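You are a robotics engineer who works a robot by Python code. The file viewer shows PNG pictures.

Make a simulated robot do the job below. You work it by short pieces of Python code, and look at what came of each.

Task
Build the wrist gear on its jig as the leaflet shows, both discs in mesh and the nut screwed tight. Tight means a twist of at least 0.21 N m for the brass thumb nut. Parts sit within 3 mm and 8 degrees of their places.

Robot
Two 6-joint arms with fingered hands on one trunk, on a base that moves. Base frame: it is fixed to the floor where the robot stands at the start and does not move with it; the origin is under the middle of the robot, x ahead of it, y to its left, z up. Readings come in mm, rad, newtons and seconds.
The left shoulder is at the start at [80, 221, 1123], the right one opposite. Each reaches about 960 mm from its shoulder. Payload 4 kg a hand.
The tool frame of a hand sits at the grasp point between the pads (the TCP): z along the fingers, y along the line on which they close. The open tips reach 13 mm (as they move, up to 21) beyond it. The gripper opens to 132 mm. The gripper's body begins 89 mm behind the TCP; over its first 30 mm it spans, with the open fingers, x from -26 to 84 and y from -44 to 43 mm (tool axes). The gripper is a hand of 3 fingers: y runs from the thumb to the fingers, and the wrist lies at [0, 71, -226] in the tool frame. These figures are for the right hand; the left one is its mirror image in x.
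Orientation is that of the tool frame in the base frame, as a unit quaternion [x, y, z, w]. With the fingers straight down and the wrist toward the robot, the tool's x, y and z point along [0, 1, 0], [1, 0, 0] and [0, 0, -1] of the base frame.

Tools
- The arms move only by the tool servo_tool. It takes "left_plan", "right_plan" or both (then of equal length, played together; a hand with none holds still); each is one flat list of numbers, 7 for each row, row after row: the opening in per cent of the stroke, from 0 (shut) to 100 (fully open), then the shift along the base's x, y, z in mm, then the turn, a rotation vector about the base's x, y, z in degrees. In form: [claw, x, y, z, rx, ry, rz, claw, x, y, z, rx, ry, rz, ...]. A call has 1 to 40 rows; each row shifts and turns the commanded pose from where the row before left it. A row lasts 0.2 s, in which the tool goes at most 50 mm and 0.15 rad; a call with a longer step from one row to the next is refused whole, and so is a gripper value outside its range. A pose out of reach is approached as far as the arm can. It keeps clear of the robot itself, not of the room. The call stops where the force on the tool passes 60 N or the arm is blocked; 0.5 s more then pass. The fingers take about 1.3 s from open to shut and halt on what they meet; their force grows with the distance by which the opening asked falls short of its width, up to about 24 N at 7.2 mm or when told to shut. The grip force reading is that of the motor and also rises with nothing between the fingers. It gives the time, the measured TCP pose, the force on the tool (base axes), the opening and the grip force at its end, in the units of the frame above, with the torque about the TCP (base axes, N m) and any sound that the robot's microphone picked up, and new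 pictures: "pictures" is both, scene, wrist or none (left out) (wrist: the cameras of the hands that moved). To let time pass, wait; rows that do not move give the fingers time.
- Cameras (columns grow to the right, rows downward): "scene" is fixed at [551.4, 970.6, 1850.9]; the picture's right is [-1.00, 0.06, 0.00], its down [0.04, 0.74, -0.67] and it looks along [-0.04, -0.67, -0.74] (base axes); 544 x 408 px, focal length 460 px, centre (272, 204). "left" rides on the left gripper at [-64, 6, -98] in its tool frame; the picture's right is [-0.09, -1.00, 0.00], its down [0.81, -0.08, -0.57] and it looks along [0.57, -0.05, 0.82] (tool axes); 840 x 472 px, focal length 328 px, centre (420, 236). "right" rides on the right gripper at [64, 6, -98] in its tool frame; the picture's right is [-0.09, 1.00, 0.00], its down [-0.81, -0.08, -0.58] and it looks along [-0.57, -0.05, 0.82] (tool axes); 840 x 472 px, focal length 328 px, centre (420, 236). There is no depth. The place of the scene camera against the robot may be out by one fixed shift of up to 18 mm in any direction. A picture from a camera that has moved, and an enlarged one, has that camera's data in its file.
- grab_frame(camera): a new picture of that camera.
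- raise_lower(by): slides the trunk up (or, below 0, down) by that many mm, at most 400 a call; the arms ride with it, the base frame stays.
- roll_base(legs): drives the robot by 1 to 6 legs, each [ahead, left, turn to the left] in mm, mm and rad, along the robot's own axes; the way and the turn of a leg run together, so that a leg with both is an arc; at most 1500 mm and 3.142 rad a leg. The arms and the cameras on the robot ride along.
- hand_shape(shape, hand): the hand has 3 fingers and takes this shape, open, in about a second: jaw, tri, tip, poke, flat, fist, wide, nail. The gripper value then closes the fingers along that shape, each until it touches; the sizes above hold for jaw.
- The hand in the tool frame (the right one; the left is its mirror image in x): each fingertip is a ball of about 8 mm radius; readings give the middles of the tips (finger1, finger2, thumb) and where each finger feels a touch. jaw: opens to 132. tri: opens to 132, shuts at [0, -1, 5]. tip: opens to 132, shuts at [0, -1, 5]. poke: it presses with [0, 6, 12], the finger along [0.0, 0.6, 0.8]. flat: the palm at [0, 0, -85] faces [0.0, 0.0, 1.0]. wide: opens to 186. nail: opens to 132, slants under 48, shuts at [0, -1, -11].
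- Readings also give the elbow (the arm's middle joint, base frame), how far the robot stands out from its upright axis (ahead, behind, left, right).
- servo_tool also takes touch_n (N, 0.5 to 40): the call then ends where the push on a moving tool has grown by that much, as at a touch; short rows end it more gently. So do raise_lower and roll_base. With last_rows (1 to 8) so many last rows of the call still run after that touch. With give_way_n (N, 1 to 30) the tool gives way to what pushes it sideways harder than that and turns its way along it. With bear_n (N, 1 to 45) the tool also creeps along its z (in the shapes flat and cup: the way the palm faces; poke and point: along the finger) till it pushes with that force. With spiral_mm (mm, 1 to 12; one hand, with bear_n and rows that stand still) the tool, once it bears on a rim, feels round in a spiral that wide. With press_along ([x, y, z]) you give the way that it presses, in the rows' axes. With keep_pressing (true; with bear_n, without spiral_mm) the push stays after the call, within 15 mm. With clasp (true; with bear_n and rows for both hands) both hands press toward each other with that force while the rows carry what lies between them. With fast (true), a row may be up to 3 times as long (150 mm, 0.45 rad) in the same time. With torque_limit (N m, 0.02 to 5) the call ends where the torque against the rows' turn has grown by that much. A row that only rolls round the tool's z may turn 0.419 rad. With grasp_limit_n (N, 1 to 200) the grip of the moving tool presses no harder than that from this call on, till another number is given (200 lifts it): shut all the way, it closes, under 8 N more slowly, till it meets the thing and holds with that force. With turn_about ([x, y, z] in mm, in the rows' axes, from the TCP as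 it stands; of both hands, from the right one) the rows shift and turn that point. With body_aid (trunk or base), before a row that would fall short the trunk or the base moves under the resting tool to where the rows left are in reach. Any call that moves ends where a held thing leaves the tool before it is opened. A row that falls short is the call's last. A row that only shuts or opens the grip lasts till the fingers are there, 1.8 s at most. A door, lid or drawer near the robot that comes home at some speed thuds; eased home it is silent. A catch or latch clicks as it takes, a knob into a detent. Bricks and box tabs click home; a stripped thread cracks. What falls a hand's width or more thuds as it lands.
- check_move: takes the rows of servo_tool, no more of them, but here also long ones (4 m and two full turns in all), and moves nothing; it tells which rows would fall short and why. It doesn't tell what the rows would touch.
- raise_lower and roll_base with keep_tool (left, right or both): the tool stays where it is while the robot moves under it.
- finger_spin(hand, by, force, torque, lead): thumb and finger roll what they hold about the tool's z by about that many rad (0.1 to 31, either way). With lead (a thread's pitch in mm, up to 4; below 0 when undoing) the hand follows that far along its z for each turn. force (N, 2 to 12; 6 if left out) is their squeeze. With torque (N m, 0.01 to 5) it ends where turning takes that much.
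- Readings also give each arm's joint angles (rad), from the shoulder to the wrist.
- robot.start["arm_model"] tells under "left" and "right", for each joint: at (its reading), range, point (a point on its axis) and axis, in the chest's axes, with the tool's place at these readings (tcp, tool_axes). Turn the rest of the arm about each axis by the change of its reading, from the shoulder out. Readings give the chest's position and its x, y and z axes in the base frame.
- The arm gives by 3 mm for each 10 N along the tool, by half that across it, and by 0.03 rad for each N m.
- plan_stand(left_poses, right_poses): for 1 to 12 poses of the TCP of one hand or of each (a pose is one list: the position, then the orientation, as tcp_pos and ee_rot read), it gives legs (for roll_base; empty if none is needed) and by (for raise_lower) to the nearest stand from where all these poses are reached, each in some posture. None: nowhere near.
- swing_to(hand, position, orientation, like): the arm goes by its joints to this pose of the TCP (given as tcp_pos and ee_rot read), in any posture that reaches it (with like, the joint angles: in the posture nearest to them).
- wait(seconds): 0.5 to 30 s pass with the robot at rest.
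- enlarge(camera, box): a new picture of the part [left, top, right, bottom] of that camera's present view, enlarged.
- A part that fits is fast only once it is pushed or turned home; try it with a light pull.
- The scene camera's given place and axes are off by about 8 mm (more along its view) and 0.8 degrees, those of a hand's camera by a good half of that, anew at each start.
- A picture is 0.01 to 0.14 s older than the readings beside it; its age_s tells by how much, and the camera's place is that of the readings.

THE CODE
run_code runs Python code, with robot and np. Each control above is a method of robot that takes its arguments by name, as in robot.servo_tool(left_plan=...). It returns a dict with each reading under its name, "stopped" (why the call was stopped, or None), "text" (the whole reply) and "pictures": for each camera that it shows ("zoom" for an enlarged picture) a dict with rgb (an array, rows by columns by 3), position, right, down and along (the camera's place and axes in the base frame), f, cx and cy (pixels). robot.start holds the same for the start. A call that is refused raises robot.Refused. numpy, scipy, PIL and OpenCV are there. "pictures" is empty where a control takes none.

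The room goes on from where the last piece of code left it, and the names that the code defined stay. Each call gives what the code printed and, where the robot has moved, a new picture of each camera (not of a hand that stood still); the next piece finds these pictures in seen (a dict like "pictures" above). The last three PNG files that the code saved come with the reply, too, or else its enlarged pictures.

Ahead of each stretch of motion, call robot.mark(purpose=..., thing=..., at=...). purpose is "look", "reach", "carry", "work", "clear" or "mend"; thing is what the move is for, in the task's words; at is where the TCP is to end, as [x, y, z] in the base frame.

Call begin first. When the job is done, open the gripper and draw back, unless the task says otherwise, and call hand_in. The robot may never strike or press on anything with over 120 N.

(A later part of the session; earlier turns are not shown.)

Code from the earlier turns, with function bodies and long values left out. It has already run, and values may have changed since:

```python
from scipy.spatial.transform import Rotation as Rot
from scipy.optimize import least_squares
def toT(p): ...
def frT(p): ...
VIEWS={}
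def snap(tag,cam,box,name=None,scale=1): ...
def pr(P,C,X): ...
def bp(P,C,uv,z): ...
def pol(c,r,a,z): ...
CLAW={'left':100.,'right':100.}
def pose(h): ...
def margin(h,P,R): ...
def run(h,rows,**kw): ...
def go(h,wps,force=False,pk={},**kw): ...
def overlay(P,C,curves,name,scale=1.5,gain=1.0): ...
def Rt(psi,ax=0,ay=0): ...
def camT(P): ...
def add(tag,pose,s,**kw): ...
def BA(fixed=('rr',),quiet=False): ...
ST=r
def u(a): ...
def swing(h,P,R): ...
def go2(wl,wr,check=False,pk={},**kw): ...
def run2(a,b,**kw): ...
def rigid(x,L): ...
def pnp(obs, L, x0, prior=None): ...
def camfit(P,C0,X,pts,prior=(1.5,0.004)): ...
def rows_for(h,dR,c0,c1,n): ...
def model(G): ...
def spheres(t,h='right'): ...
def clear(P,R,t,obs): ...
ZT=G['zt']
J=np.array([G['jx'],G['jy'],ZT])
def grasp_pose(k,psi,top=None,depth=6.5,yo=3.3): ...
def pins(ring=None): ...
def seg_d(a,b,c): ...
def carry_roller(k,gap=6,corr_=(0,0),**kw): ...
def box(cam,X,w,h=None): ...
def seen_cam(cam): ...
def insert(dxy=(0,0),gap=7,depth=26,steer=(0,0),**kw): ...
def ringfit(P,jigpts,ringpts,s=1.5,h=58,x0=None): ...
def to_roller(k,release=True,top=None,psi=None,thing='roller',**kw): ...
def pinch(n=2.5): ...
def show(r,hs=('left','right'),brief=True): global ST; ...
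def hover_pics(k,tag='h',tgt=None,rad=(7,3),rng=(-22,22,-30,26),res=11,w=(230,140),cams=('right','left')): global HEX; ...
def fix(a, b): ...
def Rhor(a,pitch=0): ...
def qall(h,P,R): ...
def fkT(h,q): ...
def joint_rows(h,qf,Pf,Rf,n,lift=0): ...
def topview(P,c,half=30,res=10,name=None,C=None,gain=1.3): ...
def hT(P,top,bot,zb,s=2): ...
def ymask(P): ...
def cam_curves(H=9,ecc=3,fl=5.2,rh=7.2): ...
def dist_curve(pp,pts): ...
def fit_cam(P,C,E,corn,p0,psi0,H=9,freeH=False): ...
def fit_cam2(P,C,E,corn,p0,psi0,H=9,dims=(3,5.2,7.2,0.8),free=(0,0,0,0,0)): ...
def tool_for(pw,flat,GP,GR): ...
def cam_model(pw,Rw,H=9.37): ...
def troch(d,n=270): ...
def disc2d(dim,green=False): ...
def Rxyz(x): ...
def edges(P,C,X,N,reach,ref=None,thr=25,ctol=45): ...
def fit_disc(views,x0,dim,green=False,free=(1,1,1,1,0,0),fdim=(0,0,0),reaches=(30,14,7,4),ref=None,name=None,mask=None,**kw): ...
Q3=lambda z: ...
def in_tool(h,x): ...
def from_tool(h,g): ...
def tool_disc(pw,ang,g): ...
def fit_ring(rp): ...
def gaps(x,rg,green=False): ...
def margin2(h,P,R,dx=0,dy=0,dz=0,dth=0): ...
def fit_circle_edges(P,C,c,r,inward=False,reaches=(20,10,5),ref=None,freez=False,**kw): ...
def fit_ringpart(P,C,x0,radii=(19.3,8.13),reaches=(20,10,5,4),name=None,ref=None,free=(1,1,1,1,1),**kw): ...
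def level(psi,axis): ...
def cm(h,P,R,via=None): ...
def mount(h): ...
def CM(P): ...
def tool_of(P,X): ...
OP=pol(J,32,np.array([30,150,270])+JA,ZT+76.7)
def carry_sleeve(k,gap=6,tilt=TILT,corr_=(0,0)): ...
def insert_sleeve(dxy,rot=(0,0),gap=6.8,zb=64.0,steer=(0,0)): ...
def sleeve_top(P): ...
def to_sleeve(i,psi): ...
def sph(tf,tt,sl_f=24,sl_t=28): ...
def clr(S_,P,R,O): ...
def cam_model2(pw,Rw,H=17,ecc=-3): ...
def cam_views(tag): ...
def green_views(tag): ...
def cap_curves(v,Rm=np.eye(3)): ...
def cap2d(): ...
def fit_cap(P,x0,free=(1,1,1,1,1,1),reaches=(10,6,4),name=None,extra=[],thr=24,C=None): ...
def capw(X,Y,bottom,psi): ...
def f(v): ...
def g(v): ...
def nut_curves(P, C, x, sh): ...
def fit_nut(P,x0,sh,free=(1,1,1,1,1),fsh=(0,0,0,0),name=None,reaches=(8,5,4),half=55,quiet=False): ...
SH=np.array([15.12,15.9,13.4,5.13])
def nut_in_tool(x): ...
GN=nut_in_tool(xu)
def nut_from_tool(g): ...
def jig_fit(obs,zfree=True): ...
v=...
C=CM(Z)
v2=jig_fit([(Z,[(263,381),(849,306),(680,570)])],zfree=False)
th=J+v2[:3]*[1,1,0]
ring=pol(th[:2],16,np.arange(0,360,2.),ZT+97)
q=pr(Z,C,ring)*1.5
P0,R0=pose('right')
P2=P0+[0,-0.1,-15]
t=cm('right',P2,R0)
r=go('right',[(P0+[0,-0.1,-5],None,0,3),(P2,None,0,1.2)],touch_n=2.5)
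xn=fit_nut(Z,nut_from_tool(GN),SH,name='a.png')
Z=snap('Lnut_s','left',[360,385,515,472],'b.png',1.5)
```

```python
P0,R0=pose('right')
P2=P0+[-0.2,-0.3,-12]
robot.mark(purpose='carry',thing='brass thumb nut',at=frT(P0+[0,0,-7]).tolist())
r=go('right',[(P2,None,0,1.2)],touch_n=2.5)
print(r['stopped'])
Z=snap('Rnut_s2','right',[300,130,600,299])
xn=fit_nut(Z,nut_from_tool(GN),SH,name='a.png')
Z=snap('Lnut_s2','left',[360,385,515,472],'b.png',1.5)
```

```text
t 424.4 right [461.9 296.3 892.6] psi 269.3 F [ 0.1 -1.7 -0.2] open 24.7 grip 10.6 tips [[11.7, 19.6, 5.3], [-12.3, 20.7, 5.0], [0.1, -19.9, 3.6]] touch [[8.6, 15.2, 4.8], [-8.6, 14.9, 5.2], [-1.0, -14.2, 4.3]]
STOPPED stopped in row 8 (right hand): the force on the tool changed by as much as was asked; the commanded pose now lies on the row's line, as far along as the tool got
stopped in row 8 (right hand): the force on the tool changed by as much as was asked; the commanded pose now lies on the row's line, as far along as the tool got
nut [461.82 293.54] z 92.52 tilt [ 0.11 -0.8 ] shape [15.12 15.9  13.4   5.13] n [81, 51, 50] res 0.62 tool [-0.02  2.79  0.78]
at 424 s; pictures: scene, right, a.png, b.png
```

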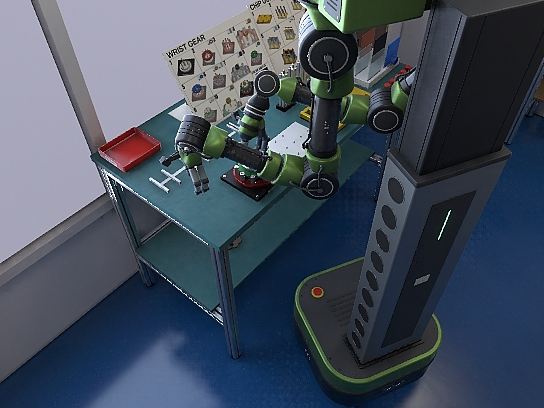

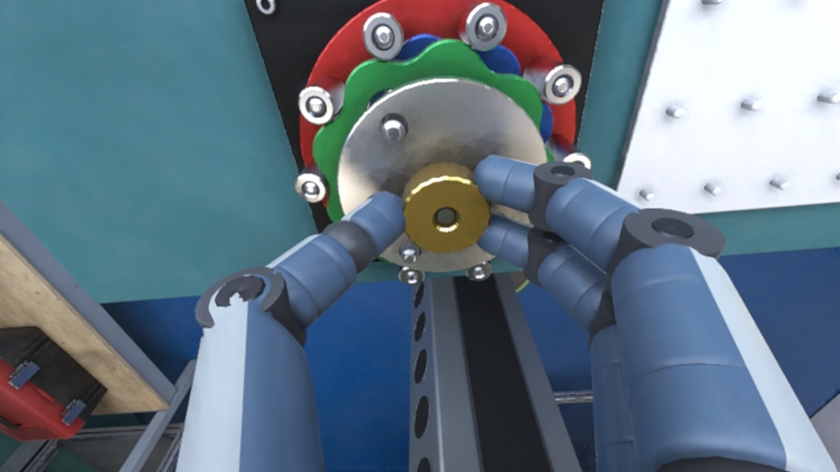

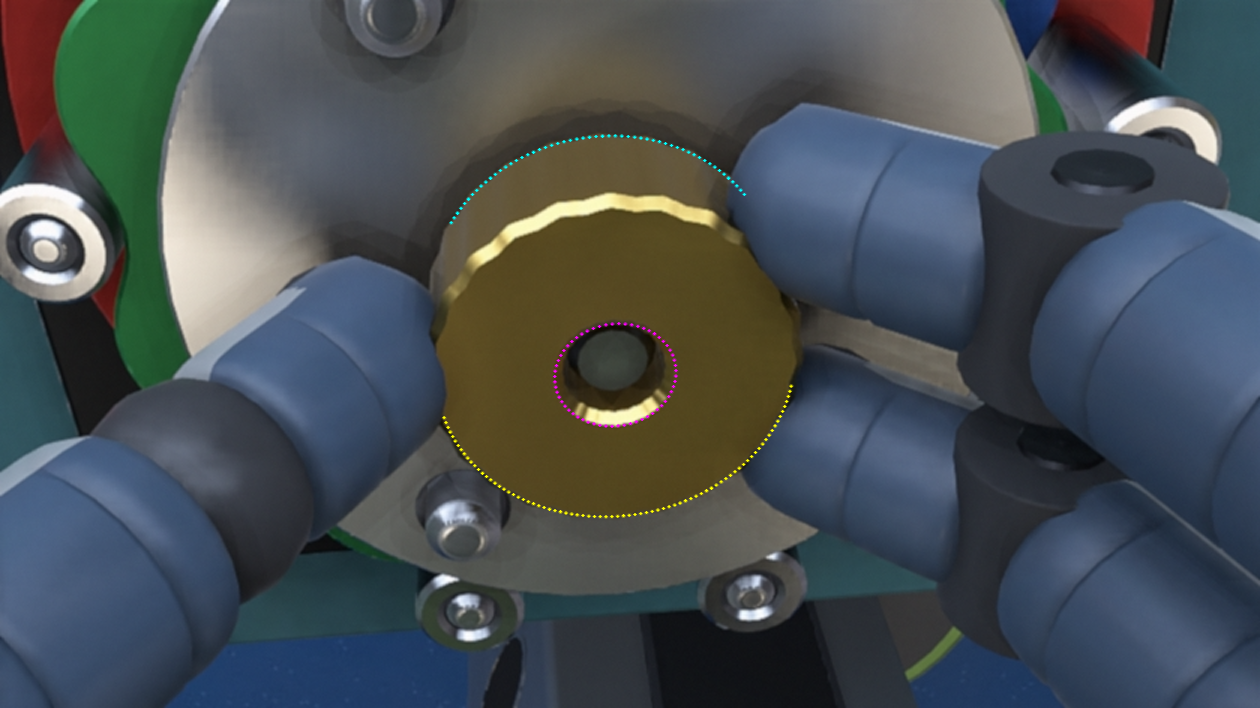

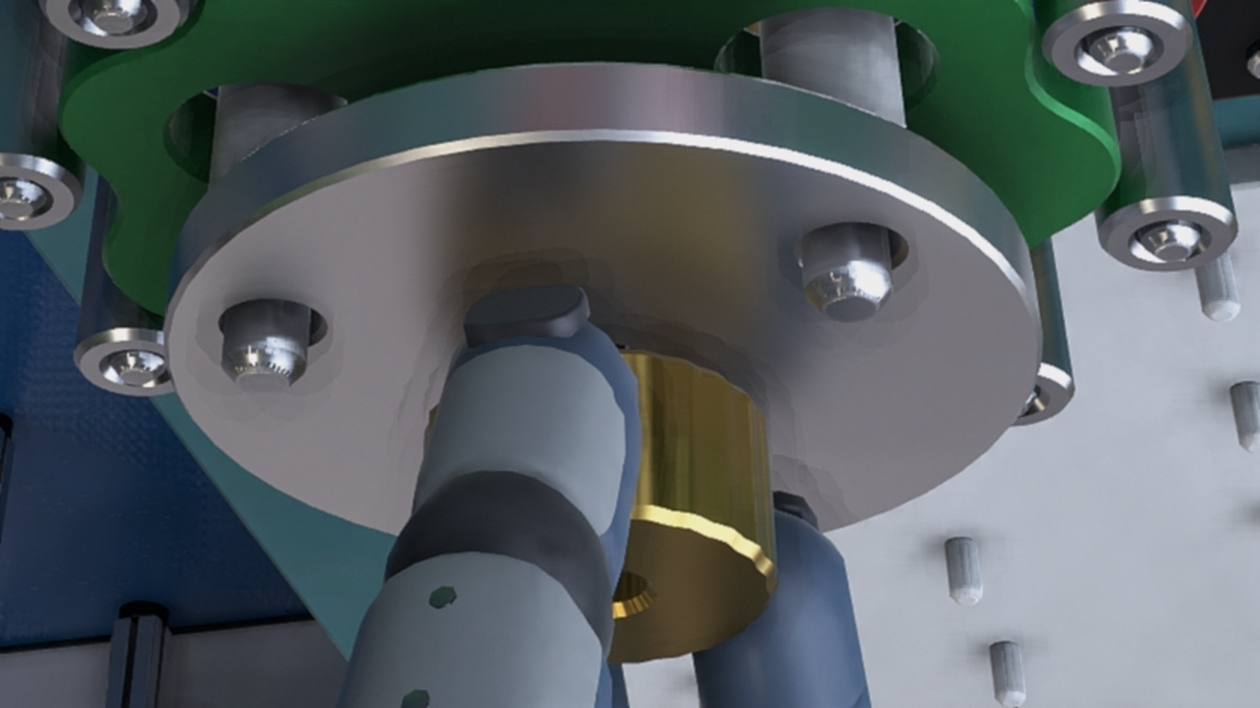

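```python
P0,R0=pose('right')
robot.mark(purpose='work',thing='brass thumb nut',at=frT(P0+[0,0,-7]).tolist())
r=robot.finger_spin(hand='right',by=6.3,force=6,torque=0.1,lead=1.25)
print(r['text']); ST.update({k:v for k,v in r.items() if k!='pictures'})
Z=snap('Rnut_1','right',[300,130,600,299])
xn=fit_nut(Z,nut_from_tool(GN),SH,name='a.png')
Z=snap('Lnut_1','left',[360,385,515,472],'b.png',1.5)
```

```text
time: 473.9
left_tcp_pos: [714.7, 4.3, 897.6]
left_ee_rot: [-0.212, 0.977, 0.004, -0.003]
left_contact_force: [0.7, 0.1, 0.6]
left_mean force: [0.02, 0.16, -0.12]
left_ft_torque: [-0.01, -0.02, 0.0]
left_opening: 66.1
left_grasp_force: 0.0
left_shape: nail
left_fingertips: [[-11.8, 41.1, 2.1], [11.6, 41.5, 0.4], [0.5, -42.6, -0.4]]
left_joint angles: [1.131, -0.122, 0.0, 2.192, 0.576, -1.649, 2.292]
left_elbow: [364.7, 106.5, 1001.2]
right_tcp_pos: [539.0, -103.8, 889.9]
right_ee_rot: [0.849, -0.528, -0.002, 0.01]
right_contact_force: [-0.3, 0.3, 0.1]
right_mean force: [0.42, -0.28, -0.17]
right_ft_torque: [0.01, 0.0, 0.0]
right_opening: 34.6
right_grasp_force: 0.0
right_shape: tip
right_fingertips: [[11.8, 25.1, 6.1], [-11.9, 26.5, 5.0], [-0.1, -26.4, 4.3]]
right_joint angles: [-1.068, 0.429, 0.0, 1.457, 0.393, -1.325, 2.512]
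right_elbow: [144.3, -69.8, 1049.8]
trunk travel left (down, up): [-625.0, 215.0]
robot x, y, heading: [141.8, 112.7, -1.248]
stands out: [417.0, 290.0, 600.0, 316.0]
chest position: [144.3, 109.7, 1371.7]
chest axes: [[0.314, -0.9494, -0.0013], [0.9494, 0.314, -0.0017], [0.002, -0.0007, 1.0]]
fingers rolled: 6.283
strokes: 6
nut [463.   293.79] z 90.13 tilt [-0.04  0.46] shape [15.12 15.9  13.4   5.13] n [69, 46, 59] res 0.45 tool [0.82 1.32 0.43]
at 474 s; pictures: scene, right, a.png, b.png
```

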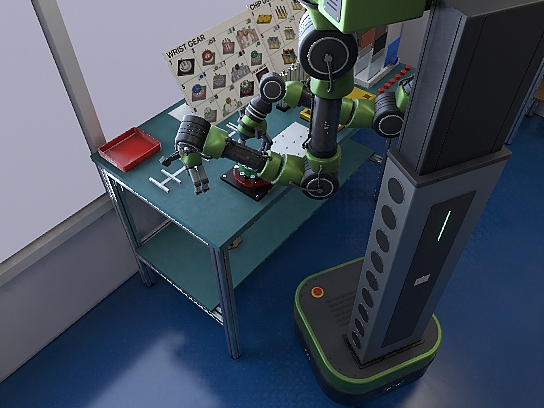

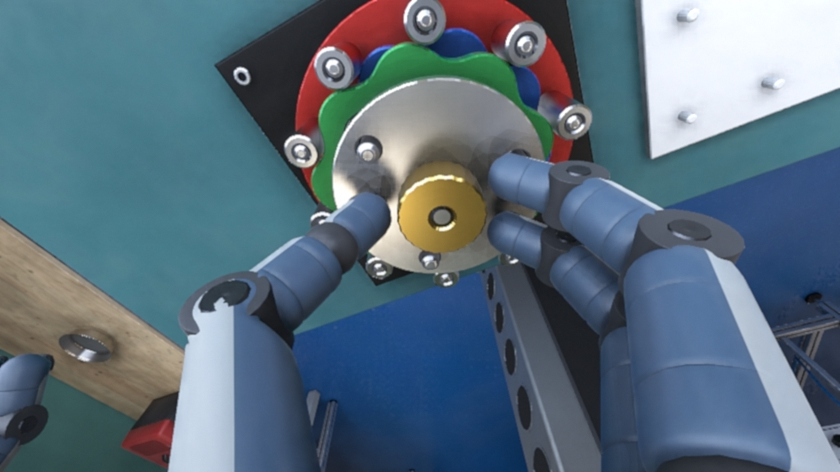

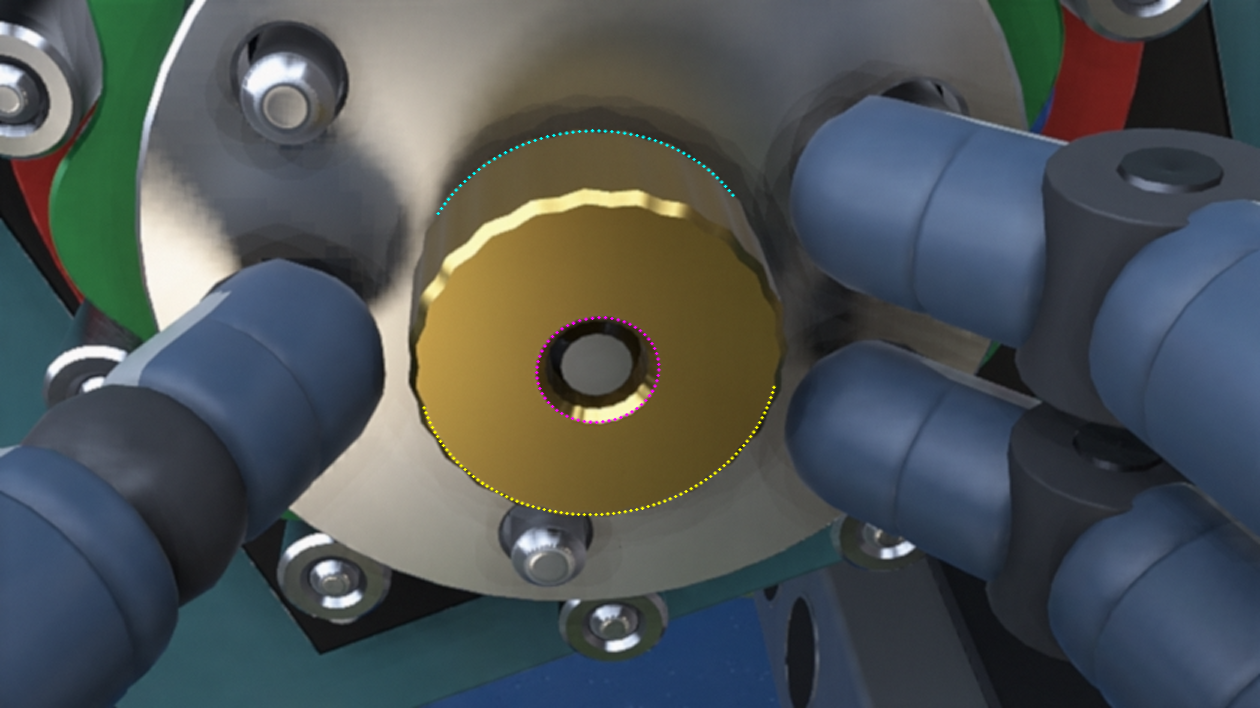

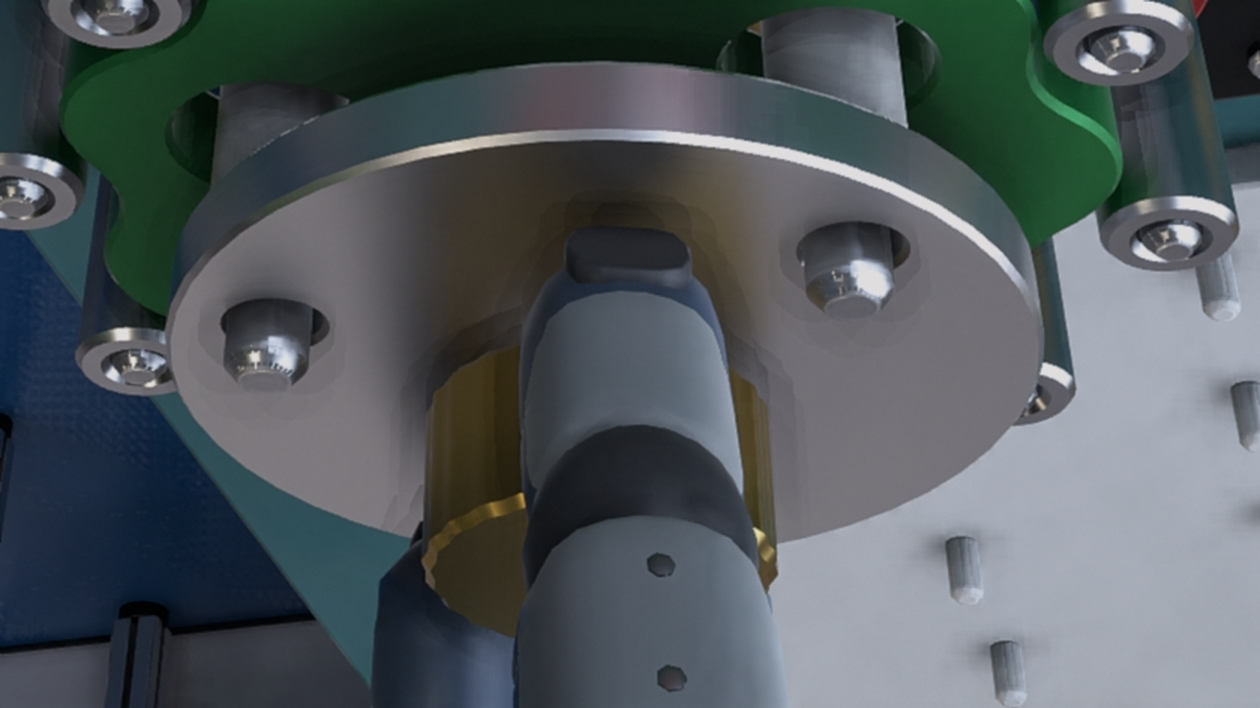

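```python
show(r,('right',)); CLAW['right']=27.
Z=VIEWS['Rnut_1']
v=jig_fit([(Z,[(285,106),(547,567),(333,579),(614,625),(7,99)])])
AX=J[:2]+v[:2]; print('axis',AX)
x=fit_nut(Z,[*AX,ZT+91,0,0],SH,free=(1,1,1,0,0))
C=CM(Z)
for z in (87.5,88,88.6): print(z,bp(Z,C,np.array([597,365])/1.5,ZT+z).round(2))
# left camera: height of the nut's top edge
ZL=VIEWS['Lnut_1']; CL=CM(ZL); th=J+v2[:3]*[1,1,0]
overlay(ZL,CL,[pol(th[:2],15.2,np.arange(0,360,3.),ZT+92),pol(th[:2],15.9,np.arange(0,360,3.),ZT+78.7)],'a.png')
xcap=fit_cap(ZL,[th[0]+.3,th[1],ZT+72,149.6,0,0],free=(1,1,1,0,0,0),name='b.png')
P0,R0=pose('right')
for psi in (226,229,232,305,310,315,320):
    print(psi,cm('right',np.r_[AX,ZT+91]-Rt(psi)@[0,2.3,0],Rt(psi))[:150], round(margin('right',np.r_[AX,ZT+91]-Rt(psi)@[0,2.3,0],Rt(psi))[1],3))
```

```text
t 473.9 right [462.7 295.3 889.9] psi 249.7 F [-0.4  0.   0.1] open 34.6 grip 0.0
['fingers rolled: 6.283', 'strokes: 6']
[[10, 11, 3, 4, 1]] [-0.22 -0.88 -0.58  0.04] [ 1.6 -0.9  1.9 -3.5 -0.8  2.9 -2.3  0.4 -1.3  1.7]
axis [462.61 293.86]
nut [463.   293.78] z 90.2 tilt [0. 0.] shape [15.12 15.9  13.4   5.13] n [69, 46, 59] res 0.51 tool [0.83 1.33 0.36]
87.5 [[462.03 294.07 886.87]]
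88 [[462.33 293.99 887.37]]
88.6 [[462.68 293.88 887.97]]
cap [462.96 294.93] z 71.63 ang 149.6 tilt [0. 0.] n 162 res 0.31 in tool [204.85 -26.2   27.22]
226 every row is in reach 0.055
229 every row is in reach 0.114
232 every row is in reach 0.173
305 every row is in reach 0.225
310 every row is in reach 0.18
315 every row is in reach 0.136
320 every row is in reach 0.094
at 474 s; pictures: scene, a.png, b.png
```

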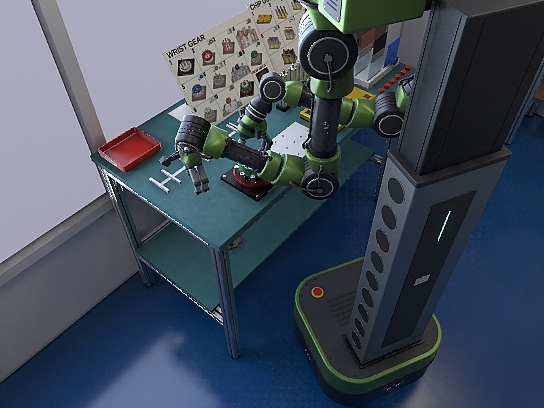

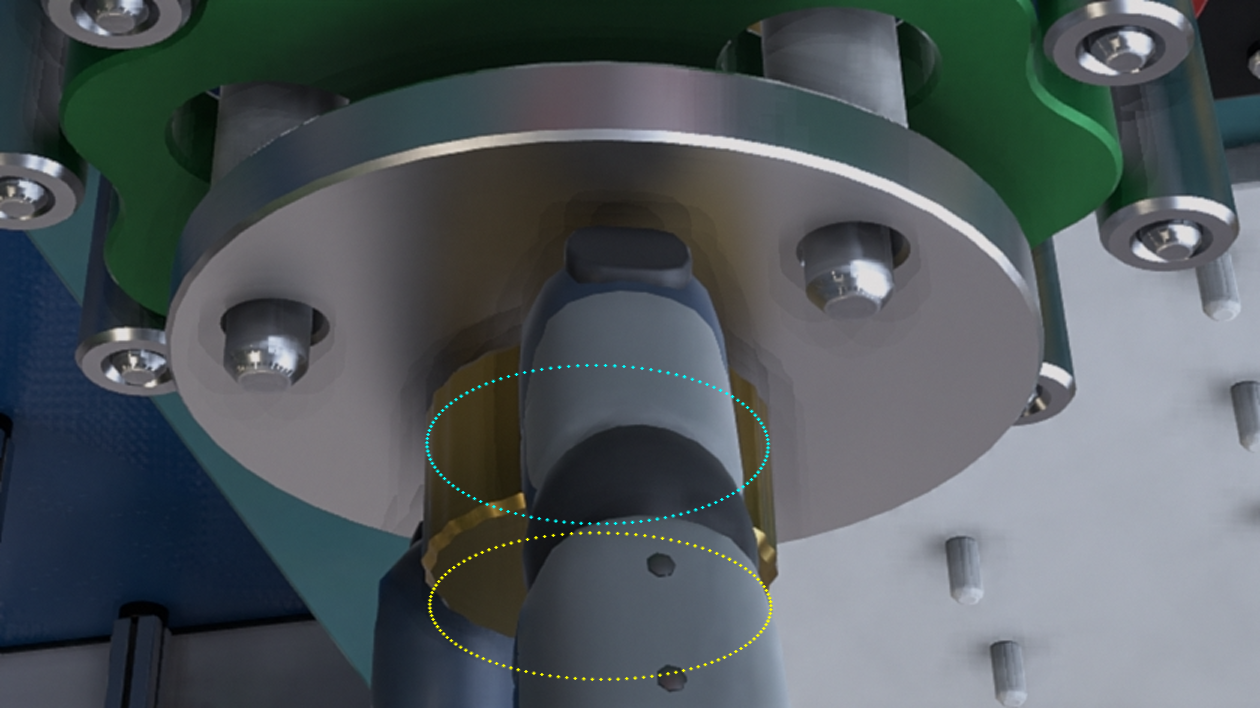

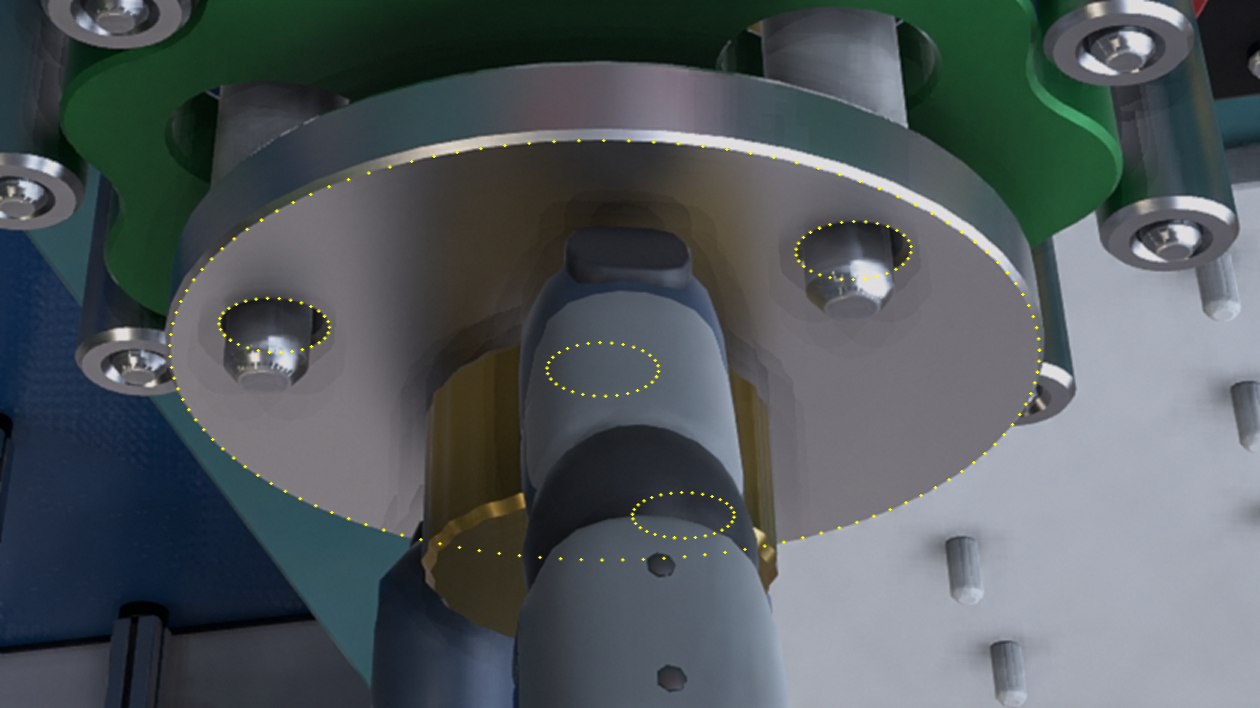

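```python
G0=np.array([0,2.2,0]); TILT=np.radians(2.3)
def npose(psi,z,ax=None):
    ax=AX if ax is None else ax
    R=Rt(psi)@Rot.from_rotvec([-TILT,0,0]).as_matrix()
    return np.r_[ax,ZT+z]-R@G0,R
assert npose(270,90)[1][2,1]>0   # fingers' side higher
def ease(n):
    w=np.ones(n); w[0]=w[-1]=0.5; return np.cumsum(w)/w.sum()
def arc_rows(start,psi0,psi1,z0,z1,claw,hump=0.):
    n=int(np.ceil(abs(np.radians(psi1-psi0))/0.146))+1; P,R=start; Pn,Rn=npose(psi0,z0); dP=P-Pn; dR=Rot.from_matrix(R@Rn.T).as_rotvec(); rows=[]
    for i,s in enumerate(ease(n)):
        zz=z0+(z1-z0)*(min(1,3*s) if z1>z0 else s)+hump*min(1,(i+1)/1.5,(n-1-i)/1.5)
        P1,R1=npose(psi0+(psi1-psi0)*s,zz); P1=P1+dP*(1-s); R1=Rot.from_rotvec(dR*(1-s)).as_matrix()@R1
        rows.append([claw,*frT(P1-P),*np.degrees(frT(Rot.from_matrix(R1@R.T).as_rotvec()))]); P,R=P1,R1
    return rows
def psi_of(R): return np.degrees(np.arctan2(R[1,1],R[0,1]))%360
def rep(r): print('   tq',r['right_ft_torque'],'stopped',r['stopped'],[k+':'+str(r[k]) for k in r if 'sound' in k.lower() or 'hear' in k.lower()])
HI,LO=312,230; zg=92.6
P0,R0=pose('right')
rows=arc_rows((P0,R0),psi_of(R0),HI,P0[2]-ZT,zg,27)
t=robot.check_move(right_plan=np.ravel(rows+arc_rows(npose(HI,zg),HI,LO,zg,zg-.3,27)).tolist())['text'].split('\n')[0]; print(t); assert t.startswith('every')
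robot.mark(purpose='work',thing='brass thumb nut',at=frT(npose(LO,86+3.5)[0]).tolist())
r=run('right',rows+[[0,0,0,0,0,0,0]],grasp_limit_n=8); rep(r)
Z=snap('Rnut_2','right',[300,130,600,299]); xn=fit_nut(Z,[*AX,ZT+90.2,0,0],SH,free=(1,1,1,0,0),name='a.png')
r=run('right',arc_rows(npose(HI,zg),HI,LO,zg,zg-.3,0),torque_limit=0.12); rep(r)
Z=snap('Rnut_3','right',[300,130,600,299]); xn=fit_nut(Z,[*AX,ZT+90,0,0],SH,free=(1,1,1,0,0),name='b.png')
Z=snap('Lnut_3','left',[360,385,515,472],'c.png',1.5)
```

```text
every row is in reach
t 477.1 right [461.7 295.5 891.6] psi 311.5 F [-0.6 -0.1  0.3] open 23.9 grip 6.5 tips [[11.9, 19.9, 4.8], [-13.2, 20.8, 5.7], [0.2, -21.4, 3.6]] touch [[7.8, 14.8, 5.0], [-7.5, 15.3, 4.4], [0.5, -13.5, 4.2]]
   tq [-0.03, -0.04, 0.03] stopped None []
nut [464.04 294.53] z 90.63 tilt [0. 0.] shape [15.12 15.9  13.4   5.13] n [60, 55, 60] res 0.68 tool [1.1  2.22 1.69]
t 480.1 right [463.4 297.2 891. ] psi 229.8 F [-1.4  0.2 -0.3] open 25.4 grip 7.9 tips [[11.9, 19.9, 4.8], [-13.2, 20.8, 5.7], [0.2, -21.4, 3.6]] touch [[8.1, 15.1, 4.9], [-7.5, 15.0, 5.5], [0.0, -14.4, 3.3]]
   tq [0.02, 0.0, 0.02] stopped None []
nut [462.18 294.98] z 89.88 tilt [0. 0.] shape [15.12 15.9  13.4   5.13] n [70, 53, 60] res 0.53 tool [0.53 2.4  1.85]
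at 480 s; pictures: scene, right, a.png, b.png, c.png
```

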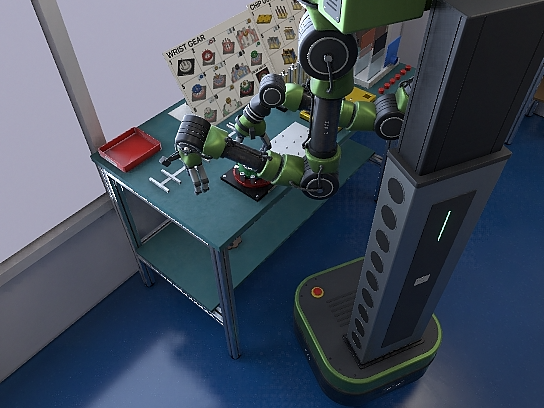

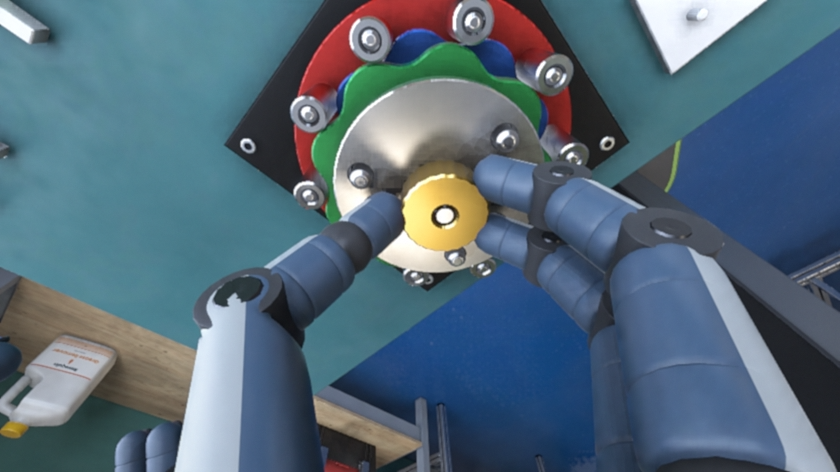

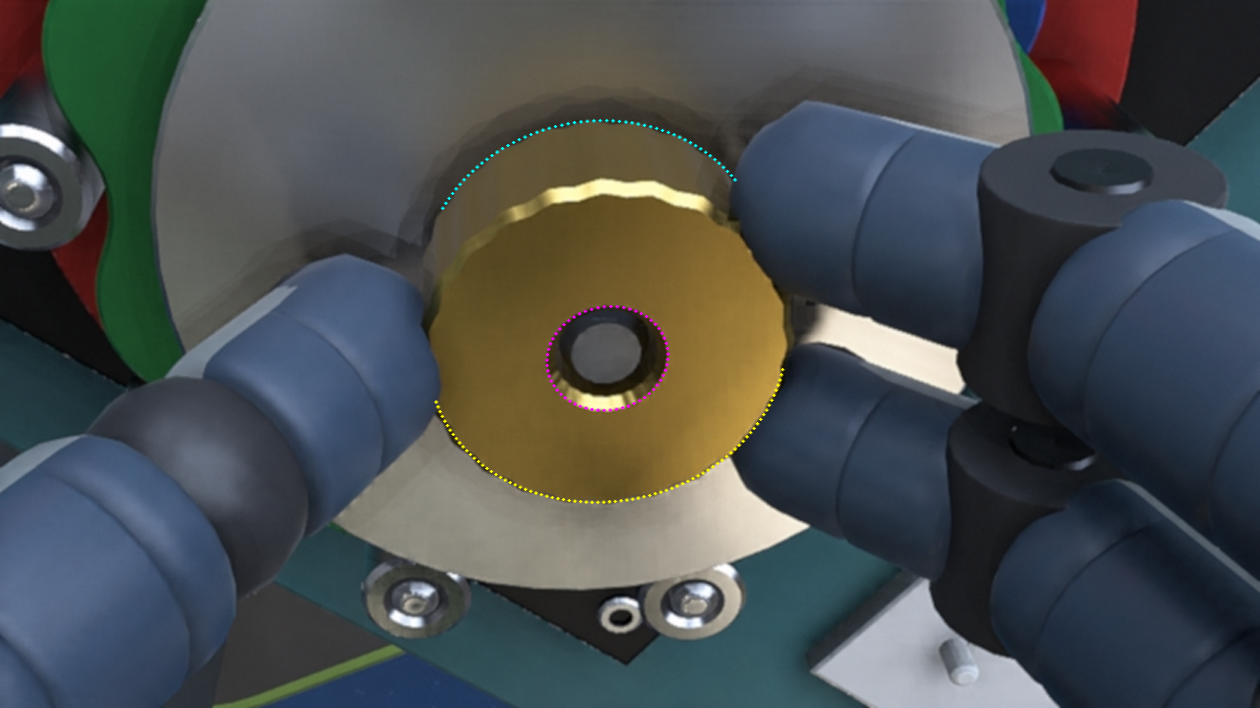

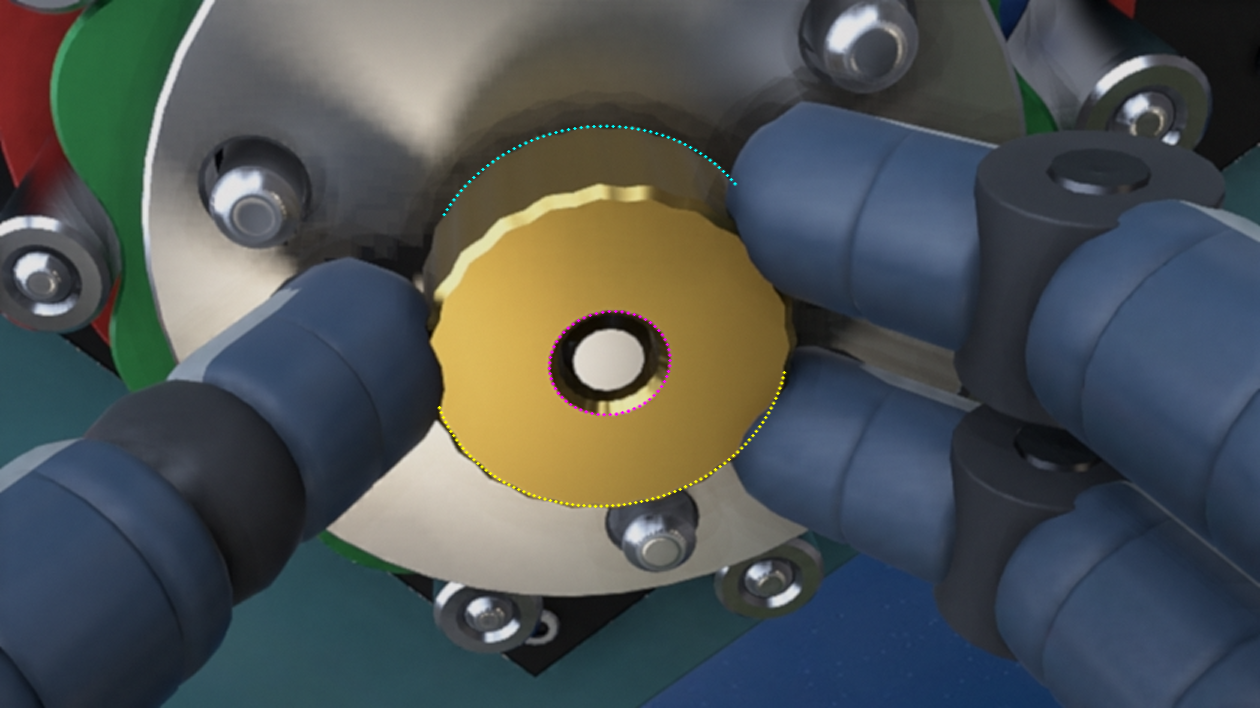

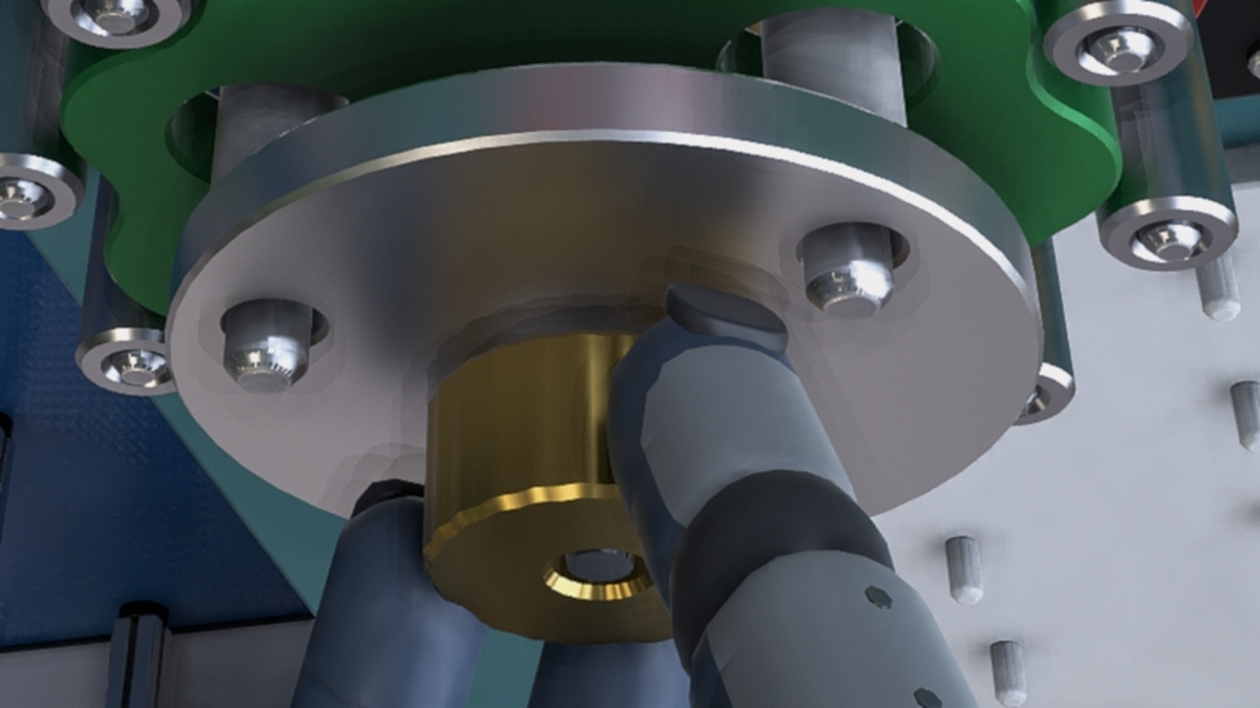

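```python
def nut_h(tag='Lnut_k',z0=88.5,name=None):
    Z=snap(tag,'left',[360,385,515,472],name,1.5)
    return fit_nut(Z,[*th[:2],ZT+z0,0,0],SH,free=(1,0,1,0,0),quiet=True,reaches=(10,6,4))[2]-ZT
NH=nut_h(z0=89.2); print('nut top',NH)
zc=zg-.3
def stroke(znew,lim=0.12):
    global zc
    hump=max(0,92.8-min(zc,znew))
    rows=[[27,0,0,0,0,0,0]]+arc_rows(npose(LO,zc),LO,HI,zc,znew,27,hump=hump)+[[0,0,0,0,0,0,0]]
    r=run('right',rows)
    if r['stopped']: rep(r); return r
    r=run('right',arc_rows(npose(HI,znew),HI,LO,znew,znew-.28,0),torque_limit=lim); rep(r); zc=znew-.28
    return r
for k in range(5):
    r=stroke(max(zc,90.3))
    if r['stopped']: break
    NH=nut_h(z0=NH-.28); print('   nut top',round(NH,2))
Z=snap('Rnut_4','right',[300,130,600,299],'a.png',1.5)
Z=snap('Lnut_4','left',[360,385,515,472],'b.png',1.5)
```

```text
nut top 89.27444775324966
t 484.8 right [461.6 296.6 891.4] psi 311.7 F [-1.1  0.6  0.3] open 25.1 grip 7.8 tips [[11.9, 19.9, 4.8], [-13.2, 20.8, 5.7], [0.2, -21.4, 3.6]] touch [[9.4, 14.7, 5.4], [-8.6, 15.0, 5.3], [-0.2, -15.3, 4.3]]
t 487.5 right [464.6 296.4 892.3] psi 230.0 F [-0.7  0.3  0.5] open 25.0 grip 8.4 tips [[12.3, 19.0, 4.8], [-13.2, 20.8, 5.7], [0.2, -21.4, 3.6]] touch [[9.7, 14.0, 5.3], [-8.6, 14.9, 5.0], [-1.3, -15.2, 4.1]]
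   tq [-0.04, 0.01, 0.03] stopped None []
   nut top 89.02
t 492.1 right [461.3 295.5 892.3] psi 311.7 F [-0.6  0.5 -1. ] open 25.3 grip 7.2 tips [[11.6, 20.0, 5.5], [-13.2, 20.8, 5.7], [0.2, -21.4, 3.6]] touch [[8.5, 14.6, 4.2], [-7.6, 14.3, 4.3], [-0.2, -14.8, 3.3]]
t 494.9 right [463.8 297.3 891.4] psi 229.8 F [-2.2 -0.  -0.6] open 25.3 grip 7.9 tips [[11.6, 20.0, 5.5], [-13.2, 20.8, 5.7], [0.2, -21.4, 3.6]] touch [[7.8, 14.6, 4.9], [-8.4, 15.7, 4.3], [0.1, -13.4, 4.0]]
   tq [0.0, 0.06, 0.04] stopped None []
   nut top 88.75
t 499.3 right [461.6 295.9 891. ] psi 311.5 F [-0.3  0.1 -0.1] open 26.4 grip 7.3 tips [[11.6, 20.0, 5.5], [-13.2, 20.8, 5.7], [0.2, -22.2, 3.5]] touch [[8.4, 14.4, 3.9], [-9.3, 14.1, 5.8], [-0.3, -15.2, 3.9]]
t 502.0 right [463.4 297.1 890.3] psi 229.8 F [-2.   0.6 -0.3] open 25.2 grip 8.2 tips [[11.6, 20.0, 5.5], [-13.2, 20.8, 5.7], [0.5, -20.9, 3.0]] touch [[7.7, 15.0, 4.7], [-8.7, 14.7, 4.9], [-1.7, -15.8, 3.7]]
   tq [-0.02, 0.06, 0.07] stopped None []
   nut top 88.49
t 506.9 right [462.4 296.6 892.1] psi 312.0 F [ 0.2 -1.1 -0.3] open 24.1 grip 6.4 tips [[11.6, 20.0, 5.5], [-12.5, 19.0, 6.0], [0.3, -22.3, 3.8]] touch [[8.8, 14.9, 4.7], [-8.3, 14.0, 5.9], [0.3, -14.5, 4.3]]
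t 509.6 right [461.6 294.2 891. ] psi 229.8 F [-2.2  0.7  0.2] open 23.6 grip 8.0 tips [[12.1, 19.9, 5.5], [-12.0, 19.6, 6.0], [0.4, -21.4, 5.0]] touch [[7.9, 15.3, 5.0], [-8.0, 15.0, 5.7], [0.2, -15.3, 4.7]]
   tq [0.02, -0.01, 0.02] stopped None []
   nut top 88.14
t 514.1 right [461.7 295.8 890.9] psi 311.7 F [ 0.1 -0.1 -0.6] open 25.3 grip 8.2 tips [[12.0, 19.9, 4.5], [-11.7, 20.5, 4.5], [0.1, -21.9, 3.3]] touch [[8.4, 14.5, 5.1], [-9.3, 14.1, 4.9], [-0.6, -14.9, 4.1]]
t 516.8 right [463.5 295.  891.6] psi 229.8 F [-1.8  0.5  0.6] open 25.0 grip 8.6 tips [[12.0, 19.9, 4.5], [-11.7, 20.5, 4.5], [0.3, -21.0, 4.1]] touch [[7.2, 14.6, 4.5], [-8.2, 15.3, 6.0], [0.2, -15.0, 4.2]]
   tq [-0.01, 0.0, 0.02] stopped None []
   nut top 87.88
at 517 s; pictures: scene, a.png, b.png
```

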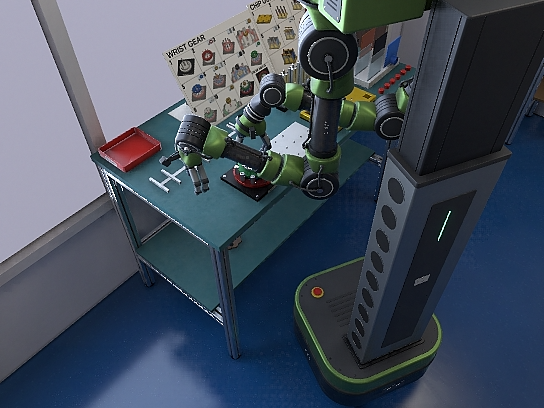

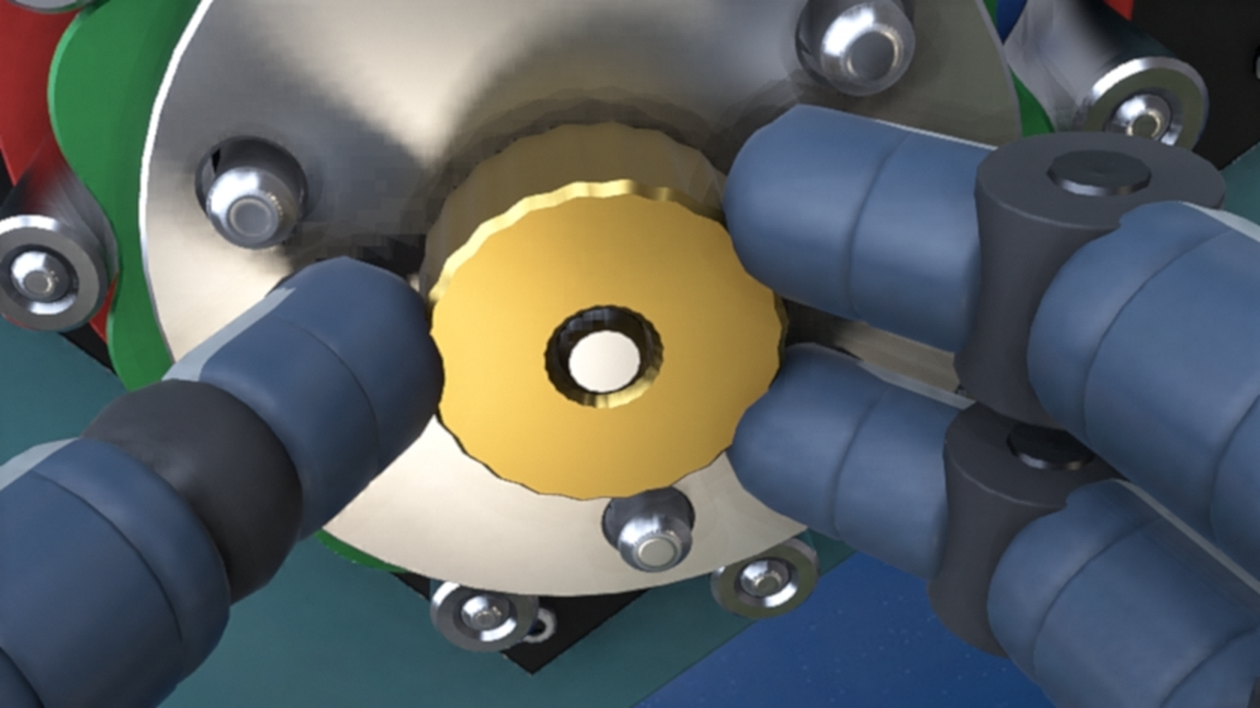

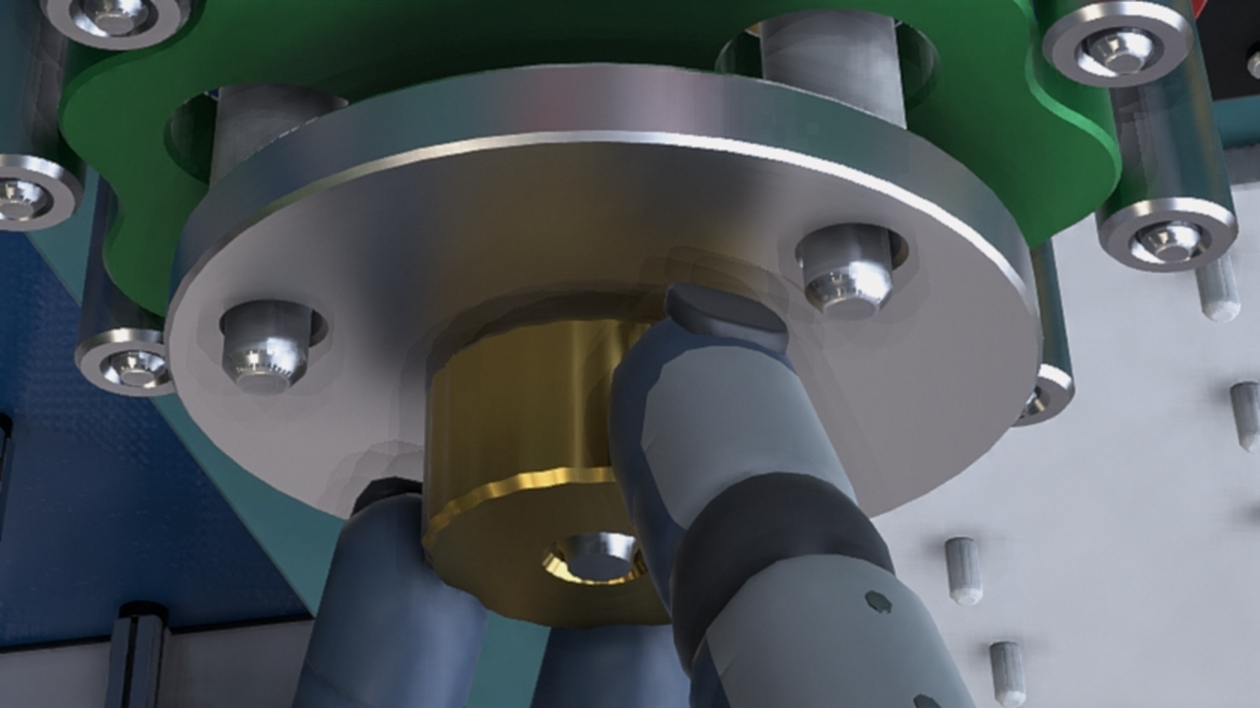

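```python
for k in range(9):
    r=stroke(90.0 if k<2 else 89.5)
    if r['stopped']: break
    NH0=NH; NH=nut_h(z0=NH-.28); print('   nut top',round(NH,2))
    if NH0-NH<0.12 or abs(r['right_ft_torque'][2])>0.1: break
print(r['text'])
NH=nut_h(z0=NH-.1); print('nut top',NH)
Z=snap('Rnut_5','right',[300,130,600,299],'a.png',1.5)
Z=snap('Lnut_5','left',[360,385,515,472],'b.png',1.5)
```

```text
t 521.2 right [460.7 296.2 891.3] psi 311.7 F [1.3 0.1 0.4] open 25.4 grip 5.9 tips [[11.9, 21.1, 4.7], [-11.7, 20.5, 4.5], [0.3, -21.0, 4.1]] touch [[9.4, 15.4, 4.9], [-7.9, 14.1, 5.1], [0.7, -12.8, 4.7]]
t 524.0 right [464.1 296.6 890. ] psi 229.8 F [-3.2  0.2 -0.1] open 25.7 grip 7.7 tips [[11.9, 21.1, 4.7], [-11.7, 20.5, 4.5], [0.3, -21.0, 4.1]] touch [[9.2, 14.9, 4.6], [-9.4, 15.2, 4.9], [0.9, -14.2, 4.3]]
   tq [0.03, 0.0, 0.02] stopped None []
   nut top 87.76
time: 524.0
left_tcp_pos: [714.4, 4.2, 897.8]
left_ee_rot: [-0.212, 0.977, 0.004, -0.003]
left_contact_force: [-0.6, 0.9, -0.5]
left_ft_torque: [0.01, -0.03, 0.0]
left_opening: 66.1
left_grasp_force: 0.0
left_shape: nail
left_fingertips: [[-11.8, 41.1, 2.1], [11.6, 41.5, 0.4], [0.5, -42.6, -0.4]]
left_joint angles: [1.131, -0.122, 0.0, 2.192, 0.576, -1.649, 2.292]
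left_elbow: [364.7, 106.5, 1001.2]
right_tcp_pos: [540.9, -103.8, 890.0]
right_ee_rot: [0.745, -0.667, -0.01, 0.016]
right_contact_force: [-2.2, 2.3, -0.1]
right_ft_torque: [0.03, 0.0, 0.02]
right_opening: 25.7
right_grasp_force: 7.7
right_shape: tip
right_fingertips: [[11.9, 21.1, 4.7], [-11.7, 20.5, 4.5], [0.3, -21.0, 4.1]]
right_touch: [[9.2, 14.9, 4.6], [-9.4, 15.2, 4.9], [0.9, -14.2, 4.3]]
right_joint angles: [-1.108, 0.422, 0.0, 1.473, 0.159, -1.251, 2.889]
right_elbow: [141.5, -59.0, 1046.1]
right joints allow a turn about the tool's z of: [0.0, -1.745]
trunk travel left (down, up): [-625.0, 215.0]
robot x, y, heading: [141.8, 112.7, -1.248]
stands out: [417.0, 290.0, 600.0, 315.0]
chest position: [143.8, 110.0, 1371.7]
chest axes: [[0.3139, -0.9495, -0.0009], [0.9495, 0.3139, -0.0014], [0.0016, -0.0004, 1.0]]
nut top 87.76276749945828
at 524 s; pictures: scene, a.png, b.png
```

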